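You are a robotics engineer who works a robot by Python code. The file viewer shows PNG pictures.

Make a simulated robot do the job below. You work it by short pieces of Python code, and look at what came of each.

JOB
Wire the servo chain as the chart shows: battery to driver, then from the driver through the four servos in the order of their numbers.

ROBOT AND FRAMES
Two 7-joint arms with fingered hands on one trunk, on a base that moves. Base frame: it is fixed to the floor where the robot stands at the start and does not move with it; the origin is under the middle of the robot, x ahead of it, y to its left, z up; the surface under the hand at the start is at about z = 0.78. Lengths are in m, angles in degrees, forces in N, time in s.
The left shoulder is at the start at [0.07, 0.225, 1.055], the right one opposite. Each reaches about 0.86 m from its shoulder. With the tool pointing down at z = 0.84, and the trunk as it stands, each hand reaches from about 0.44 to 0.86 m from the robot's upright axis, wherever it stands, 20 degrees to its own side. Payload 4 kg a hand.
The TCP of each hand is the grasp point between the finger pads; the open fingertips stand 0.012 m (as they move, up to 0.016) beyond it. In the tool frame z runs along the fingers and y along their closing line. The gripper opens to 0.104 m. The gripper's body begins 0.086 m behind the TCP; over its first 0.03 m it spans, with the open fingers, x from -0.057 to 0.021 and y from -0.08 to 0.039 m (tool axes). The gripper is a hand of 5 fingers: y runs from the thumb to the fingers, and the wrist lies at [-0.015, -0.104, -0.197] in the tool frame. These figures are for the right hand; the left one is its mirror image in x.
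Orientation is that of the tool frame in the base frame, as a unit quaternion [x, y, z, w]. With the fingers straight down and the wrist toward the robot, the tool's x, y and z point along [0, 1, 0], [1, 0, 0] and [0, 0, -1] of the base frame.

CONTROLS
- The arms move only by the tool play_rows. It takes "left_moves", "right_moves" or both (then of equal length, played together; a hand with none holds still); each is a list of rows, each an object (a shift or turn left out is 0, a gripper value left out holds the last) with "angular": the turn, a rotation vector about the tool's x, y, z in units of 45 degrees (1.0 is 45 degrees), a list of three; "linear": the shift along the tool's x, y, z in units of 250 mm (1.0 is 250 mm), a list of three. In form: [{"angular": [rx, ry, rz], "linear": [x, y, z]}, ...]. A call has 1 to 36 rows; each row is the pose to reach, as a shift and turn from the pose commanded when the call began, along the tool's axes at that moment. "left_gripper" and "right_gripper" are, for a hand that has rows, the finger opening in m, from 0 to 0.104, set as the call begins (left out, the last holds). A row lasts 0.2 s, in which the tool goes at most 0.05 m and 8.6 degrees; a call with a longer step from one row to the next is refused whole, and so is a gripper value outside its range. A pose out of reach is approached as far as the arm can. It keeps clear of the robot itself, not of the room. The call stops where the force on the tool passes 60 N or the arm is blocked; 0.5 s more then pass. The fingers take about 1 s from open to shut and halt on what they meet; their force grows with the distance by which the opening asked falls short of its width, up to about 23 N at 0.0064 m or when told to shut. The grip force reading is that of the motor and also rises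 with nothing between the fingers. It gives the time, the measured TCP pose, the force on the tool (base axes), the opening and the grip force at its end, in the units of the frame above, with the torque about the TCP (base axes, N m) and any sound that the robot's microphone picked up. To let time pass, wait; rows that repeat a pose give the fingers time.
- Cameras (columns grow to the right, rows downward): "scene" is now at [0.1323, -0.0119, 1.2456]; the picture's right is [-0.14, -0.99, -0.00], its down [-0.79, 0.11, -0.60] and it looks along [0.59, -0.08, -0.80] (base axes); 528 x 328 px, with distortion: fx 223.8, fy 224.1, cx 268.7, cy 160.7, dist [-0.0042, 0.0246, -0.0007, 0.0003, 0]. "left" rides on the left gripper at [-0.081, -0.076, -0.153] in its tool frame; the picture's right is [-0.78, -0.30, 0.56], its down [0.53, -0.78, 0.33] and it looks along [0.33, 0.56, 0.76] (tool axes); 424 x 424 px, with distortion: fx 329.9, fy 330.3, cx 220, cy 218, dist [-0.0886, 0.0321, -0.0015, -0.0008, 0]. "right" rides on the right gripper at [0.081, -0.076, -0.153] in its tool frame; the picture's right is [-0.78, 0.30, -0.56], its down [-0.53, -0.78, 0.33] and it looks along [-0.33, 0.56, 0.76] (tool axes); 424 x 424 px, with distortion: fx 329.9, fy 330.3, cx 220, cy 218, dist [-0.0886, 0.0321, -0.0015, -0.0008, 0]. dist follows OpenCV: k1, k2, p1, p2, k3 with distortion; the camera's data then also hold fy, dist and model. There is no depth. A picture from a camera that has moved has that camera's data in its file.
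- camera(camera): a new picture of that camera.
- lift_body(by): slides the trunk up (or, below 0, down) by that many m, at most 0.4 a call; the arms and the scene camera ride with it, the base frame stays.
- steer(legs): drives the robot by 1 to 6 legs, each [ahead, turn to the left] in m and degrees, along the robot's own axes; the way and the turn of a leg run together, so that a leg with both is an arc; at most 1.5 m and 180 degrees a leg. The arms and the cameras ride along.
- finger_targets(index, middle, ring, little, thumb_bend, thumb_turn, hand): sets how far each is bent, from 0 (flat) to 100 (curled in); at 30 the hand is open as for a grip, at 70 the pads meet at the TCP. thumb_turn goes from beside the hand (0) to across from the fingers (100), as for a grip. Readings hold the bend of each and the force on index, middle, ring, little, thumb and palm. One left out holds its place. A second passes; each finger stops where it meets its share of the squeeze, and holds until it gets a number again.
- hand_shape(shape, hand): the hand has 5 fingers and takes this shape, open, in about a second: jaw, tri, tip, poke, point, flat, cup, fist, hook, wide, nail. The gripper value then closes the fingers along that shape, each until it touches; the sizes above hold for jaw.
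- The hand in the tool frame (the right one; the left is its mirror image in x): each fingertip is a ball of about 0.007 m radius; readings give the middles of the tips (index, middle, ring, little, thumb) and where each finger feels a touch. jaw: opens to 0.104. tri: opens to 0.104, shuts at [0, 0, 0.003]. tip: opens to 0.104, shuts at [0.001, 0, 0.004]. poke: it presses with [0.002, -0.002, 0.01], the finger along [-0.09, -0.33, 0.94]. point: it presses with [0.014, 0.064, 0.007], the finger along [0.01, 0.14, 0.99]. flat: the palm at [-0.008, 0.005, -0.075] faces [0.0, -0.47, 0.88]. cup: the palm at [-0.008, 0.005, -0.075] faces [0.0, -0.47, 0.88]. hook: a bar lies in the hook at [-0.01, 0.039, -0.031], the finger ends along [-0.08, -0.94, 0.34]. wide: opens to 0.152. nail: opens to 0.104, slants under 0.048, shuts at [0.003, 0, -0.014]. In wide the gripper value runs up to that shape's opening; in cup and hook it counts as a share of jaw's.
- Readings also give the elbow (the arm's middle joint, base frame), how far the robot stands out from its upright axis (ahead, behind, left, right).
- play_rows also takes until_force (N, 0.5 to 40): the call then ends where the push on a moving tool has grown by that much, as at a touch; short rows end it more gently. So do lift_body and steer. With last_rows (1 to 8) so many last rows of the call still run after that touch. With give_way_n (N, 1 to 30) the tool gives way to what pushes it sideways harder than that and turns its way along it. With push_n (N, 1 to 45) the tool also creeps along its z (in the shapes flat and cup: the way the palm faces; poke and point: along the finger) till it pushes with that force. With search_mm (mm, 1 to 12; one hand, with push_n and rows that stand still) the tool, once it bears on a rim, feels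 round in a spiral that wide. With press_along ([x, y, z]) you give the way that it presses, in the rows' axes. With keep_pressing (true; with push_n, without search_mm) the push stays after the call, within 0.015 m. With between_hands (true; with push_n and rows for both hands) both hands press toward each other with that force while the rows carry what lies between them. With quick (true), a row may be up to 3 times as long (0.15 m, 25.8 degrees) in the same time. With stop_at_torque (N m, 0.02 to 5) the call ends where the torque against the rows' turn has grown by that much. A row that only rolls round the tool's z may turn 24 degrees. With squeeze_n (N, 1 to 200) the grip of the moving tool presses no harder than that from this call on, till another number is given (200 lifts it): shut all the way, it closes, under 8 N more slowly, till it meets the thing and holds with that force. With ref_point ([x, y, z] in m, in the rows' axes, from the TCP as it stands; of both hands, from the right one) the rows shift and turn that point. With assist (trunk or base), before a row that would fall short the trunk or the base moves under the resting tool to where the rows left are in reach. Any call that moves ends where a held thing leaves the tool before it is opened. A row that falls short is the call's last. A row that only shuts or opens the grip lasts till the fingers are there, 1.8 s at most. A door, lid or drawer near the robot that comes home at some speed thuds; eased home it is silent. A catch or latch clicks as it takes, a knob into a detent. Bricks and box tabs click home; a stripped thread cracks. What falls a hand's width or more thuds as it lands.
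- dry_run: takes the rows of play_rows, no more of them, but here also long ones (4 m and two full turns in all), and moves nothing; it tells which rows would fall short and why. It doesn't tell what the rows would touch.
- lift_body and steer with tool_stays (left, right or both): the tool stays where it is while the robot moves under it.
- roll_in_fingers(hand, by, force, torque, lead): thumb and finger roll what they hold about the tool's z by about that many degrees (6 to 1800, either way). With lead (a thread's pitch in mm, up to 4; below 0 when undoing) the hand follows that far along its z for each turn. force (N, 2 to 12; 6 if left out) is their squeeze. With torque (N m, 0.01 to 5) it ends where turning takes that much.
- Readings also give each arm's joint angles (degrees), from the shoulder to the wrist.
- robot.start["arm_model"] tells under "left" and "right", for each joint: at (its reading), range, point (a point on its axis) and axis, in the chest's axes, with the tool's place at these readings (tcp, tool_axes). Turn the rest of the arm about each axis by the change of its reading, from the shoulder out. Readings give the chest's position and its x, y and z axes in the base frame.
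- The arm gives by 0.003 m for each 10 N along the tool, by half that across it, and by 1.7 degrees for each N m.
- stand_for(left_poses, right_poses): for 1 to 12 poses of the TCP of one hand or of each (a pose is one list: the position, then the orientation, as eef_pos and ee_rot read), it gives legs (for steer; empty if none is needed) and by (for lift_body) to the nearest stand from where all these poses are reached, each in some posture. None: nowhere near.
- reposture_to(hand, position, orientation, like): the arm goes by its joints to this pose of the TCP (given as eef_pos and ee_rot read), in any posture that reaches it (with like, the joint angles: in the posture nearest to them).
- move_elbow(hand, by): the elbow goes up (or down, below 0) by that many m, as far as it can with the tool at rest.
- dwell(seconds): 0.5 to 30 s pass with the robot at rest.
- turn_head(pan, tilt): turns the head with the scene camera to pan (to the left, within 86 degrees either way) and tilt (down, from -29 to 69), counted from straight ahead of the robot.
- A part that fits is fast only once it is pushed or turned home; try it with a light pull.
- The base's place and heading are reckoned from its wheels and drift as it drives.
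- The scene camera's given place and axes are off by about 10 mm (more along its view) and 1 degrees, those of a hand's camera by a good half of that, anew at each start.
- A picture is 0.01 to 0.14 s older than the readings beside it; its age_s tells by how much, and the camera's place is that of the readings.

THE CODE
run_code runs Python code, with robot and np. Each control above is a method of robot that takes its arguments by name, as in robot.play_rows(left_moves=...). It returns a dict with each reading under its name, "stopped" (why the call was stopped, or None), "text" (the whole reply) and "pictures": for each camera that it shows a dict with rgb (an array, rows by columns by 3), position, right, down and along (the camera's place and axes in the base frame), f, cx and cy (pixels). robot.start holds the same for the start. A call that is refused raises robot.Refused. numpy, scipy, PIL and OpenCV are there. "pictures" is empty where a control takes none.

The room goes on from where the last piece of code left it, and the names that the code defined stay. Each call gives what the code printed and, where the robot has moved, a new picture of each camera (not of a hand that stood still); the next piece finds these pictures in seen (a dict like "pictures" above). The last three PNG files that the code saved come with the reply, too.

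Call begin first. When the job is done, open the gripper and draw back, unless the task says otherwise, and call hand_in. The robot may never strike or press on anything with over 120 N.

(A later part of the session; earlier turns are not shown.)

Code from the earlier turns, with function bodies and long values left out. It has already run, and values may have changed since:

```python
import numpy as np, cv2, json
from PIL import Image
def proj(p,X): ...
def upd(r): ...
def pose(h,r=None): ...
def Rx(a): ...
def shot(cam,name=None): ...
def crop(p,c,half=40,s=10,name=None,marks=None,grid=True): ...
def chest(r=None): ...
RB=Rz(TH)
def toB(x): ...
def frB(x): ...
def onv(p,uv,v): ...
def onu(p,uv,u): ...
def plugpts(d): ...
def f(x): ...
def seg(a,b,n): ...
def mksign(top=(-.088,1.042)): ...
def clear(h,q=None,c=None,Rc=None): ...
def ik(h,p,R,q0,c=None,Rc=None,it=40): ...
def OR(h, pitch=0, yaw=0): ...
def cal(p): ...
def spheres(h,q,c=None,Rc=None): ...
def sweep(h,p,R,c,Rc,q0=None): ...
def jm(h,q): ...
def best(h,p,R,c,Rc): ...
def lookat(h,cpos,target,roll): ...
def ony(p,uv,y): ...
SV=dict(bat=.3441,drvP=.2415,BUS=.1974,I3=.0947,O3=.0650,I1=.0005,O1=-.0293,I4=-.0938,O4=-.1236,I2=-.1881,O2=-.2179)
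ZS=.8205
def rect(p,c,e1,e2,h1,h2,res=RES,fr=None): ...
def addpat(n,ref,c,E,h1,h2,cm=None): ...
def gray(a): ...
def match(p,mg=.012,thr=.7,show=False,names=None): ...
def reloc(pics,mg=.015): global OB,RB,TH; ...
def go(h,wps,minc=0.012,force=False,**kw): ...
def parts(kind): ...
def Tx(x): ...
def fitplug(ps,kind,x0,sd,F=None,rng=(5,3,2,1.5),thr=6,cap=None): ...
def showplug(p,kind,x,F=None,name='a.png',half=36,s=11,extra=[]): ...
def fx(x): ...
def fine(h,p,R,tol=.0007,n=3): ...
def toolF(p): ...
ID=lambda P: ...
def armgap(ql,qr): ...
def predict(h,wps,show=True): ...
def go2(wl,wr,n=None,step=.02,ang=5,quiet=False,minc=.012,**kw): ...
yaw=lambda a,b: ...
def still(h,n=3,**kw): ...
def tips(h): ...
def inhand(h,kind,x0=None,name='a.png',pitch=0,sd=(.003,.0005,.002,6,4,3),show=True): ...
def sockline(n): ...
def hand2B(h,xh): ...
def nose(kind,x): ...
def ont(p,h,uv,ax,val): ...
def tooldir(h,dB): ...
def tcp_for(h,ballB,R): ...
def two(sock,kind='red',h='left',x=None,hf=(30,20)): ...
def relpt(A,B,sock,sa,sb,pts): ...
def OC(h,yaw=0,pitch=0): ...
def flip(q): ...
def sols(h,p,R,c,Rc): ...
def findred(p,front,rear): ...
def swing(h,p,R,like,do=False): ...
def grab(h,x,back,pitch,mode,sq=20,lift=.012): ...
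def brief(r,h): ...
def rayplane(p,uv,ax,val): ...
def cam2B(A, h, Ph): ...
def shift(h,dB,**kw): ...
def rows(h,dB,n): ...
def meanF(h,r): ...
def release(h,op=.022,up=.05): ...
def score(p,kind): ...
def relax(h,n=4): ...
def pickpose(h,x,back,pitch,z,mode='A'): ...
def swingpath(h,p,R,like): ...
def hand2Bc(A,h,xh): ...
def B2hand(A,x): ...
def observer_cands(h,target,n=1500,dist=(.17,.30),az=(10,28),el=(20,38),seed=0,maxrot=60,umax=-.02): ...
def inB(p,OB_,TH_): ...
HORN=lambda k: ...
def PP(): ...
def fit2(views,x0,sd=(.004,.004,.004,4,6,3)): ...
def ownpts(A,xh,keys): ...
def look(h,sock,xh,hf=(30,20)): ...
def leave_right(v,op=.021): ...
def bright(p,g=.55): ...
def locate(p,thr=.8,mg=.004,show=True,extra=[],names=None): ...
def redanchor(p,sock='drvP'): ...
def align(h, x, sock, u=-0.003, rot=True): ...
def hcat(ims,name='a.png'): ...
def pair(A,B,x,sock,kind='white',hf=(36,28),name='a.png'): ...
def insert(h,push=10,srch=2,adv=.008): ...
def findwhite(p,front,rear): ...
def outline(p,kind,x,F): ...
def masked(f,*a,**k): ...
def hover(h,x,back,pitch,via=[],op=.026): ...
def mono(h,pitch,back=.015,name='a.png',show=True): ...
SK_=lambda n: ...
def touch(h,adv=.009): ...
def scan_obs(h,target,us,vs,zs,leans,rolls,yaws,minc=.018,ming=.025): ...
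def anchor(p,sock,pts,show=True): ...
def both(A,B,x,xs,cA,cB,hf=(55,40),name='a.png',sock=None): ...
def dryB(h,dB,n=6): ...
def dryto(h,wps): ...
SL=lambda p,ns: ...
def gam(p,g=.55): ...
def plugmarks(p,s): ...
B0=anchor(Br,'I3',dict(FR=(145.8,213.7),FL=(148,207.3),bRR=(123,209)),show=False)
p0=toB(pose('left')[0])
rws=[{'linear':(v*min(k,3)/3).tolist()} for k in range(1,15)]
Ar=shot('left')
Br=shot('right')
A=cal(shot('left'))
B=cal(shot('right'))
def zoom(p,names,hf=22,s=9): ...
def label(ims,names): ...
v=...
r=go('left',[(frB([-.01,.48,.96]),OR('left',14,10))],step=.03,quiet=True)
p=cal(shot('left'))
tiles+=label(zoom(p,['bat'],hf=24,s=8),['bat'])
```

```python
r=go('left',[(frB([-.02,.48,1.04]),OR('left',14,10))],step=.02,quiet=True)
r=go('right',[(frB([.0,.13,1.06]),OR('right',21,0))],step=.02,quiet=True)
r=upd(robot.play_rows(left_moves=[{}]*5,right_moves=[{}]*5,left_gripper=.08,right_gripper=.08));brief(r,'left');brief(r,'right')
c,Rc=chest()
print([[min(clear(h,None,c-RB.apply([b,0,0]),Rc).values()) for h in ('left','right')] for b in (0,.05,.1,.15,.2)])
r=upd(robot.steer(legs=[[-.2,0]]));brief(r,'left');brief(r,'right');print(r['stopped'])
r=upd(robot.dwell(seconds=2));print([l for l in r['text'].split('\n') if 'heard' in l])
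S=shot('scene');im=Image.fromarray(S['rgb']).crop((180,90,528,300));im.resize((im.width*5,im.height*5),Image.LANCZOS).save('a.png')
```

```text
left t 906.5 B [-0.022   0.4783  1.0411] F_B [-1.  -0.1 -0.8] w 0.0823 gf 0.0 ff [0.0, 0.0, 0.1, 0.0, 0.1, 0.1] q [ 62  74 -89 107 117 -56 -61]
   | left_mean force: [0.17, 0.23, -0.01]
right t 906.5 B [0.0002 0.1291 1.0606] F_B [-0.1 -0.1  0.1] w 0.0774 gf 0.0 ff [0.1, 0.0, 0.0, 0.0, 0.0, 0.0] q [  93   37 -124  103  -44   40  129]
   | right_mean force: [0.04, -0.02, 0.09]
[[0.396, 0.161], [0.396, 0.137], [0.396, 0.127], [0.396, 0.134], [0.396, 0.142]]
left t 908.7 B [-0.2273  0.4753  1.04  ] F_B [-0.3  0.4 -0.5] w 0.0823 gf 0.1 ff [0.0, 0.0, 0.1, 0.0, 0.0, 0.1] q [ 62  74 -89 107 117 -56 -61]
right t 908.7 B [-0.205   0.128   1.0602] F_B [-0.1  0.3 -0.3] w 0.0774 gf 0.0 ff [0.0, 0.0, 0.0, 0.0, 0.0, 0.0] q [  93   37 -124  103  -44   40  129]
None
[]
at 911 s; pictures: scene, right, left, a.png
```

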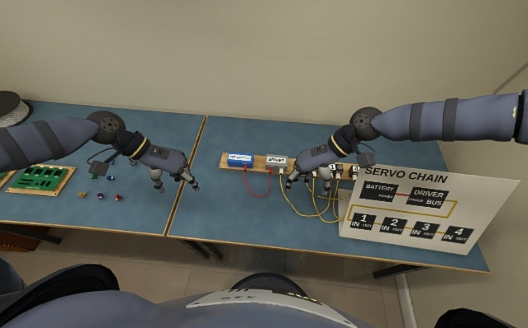

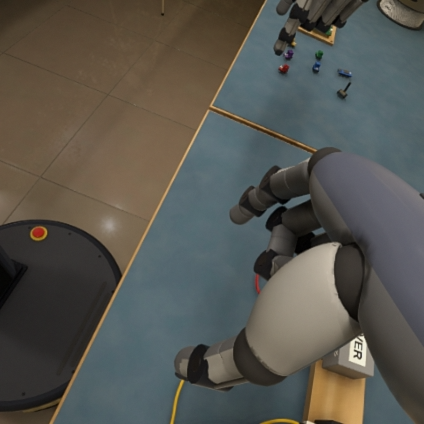

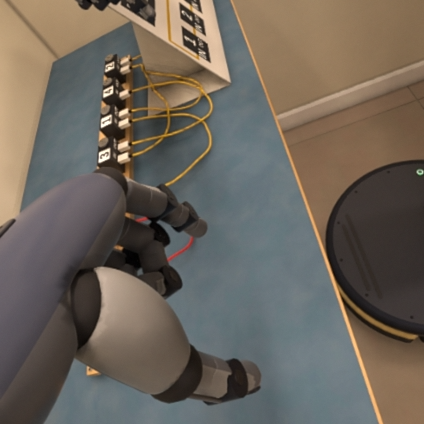

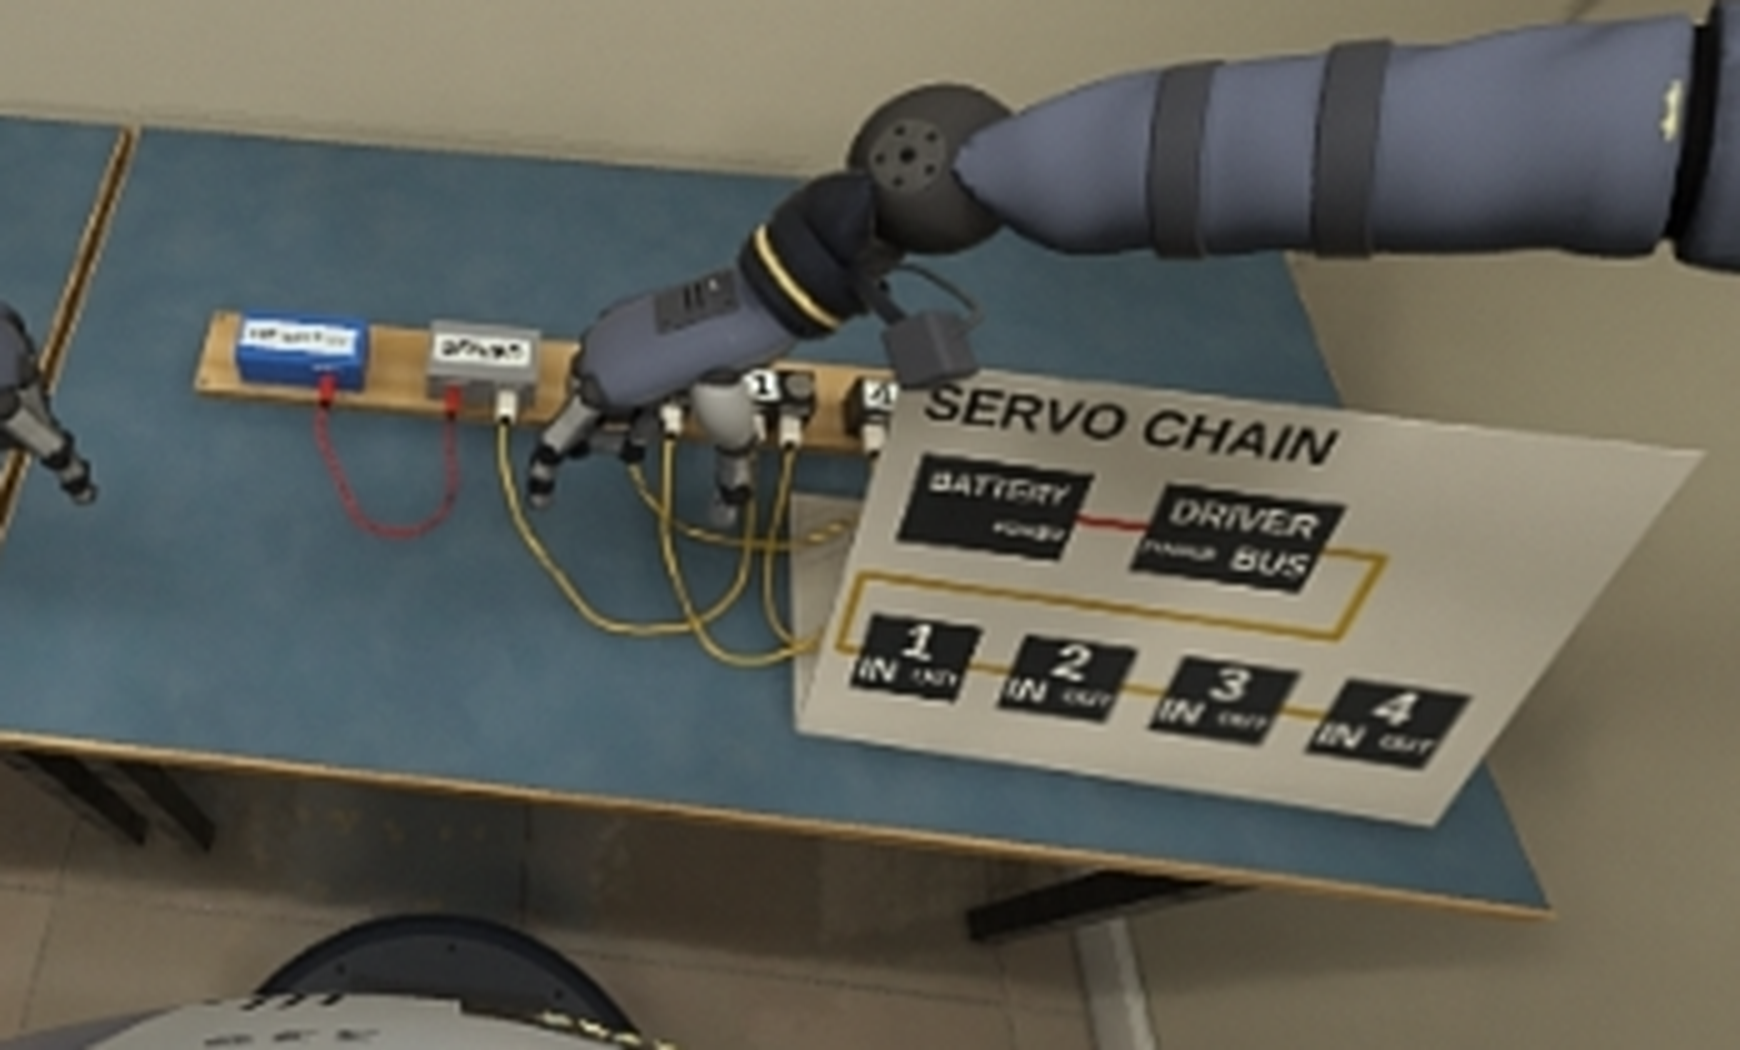

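Request:
hand_in()

```text
Handed in.
```

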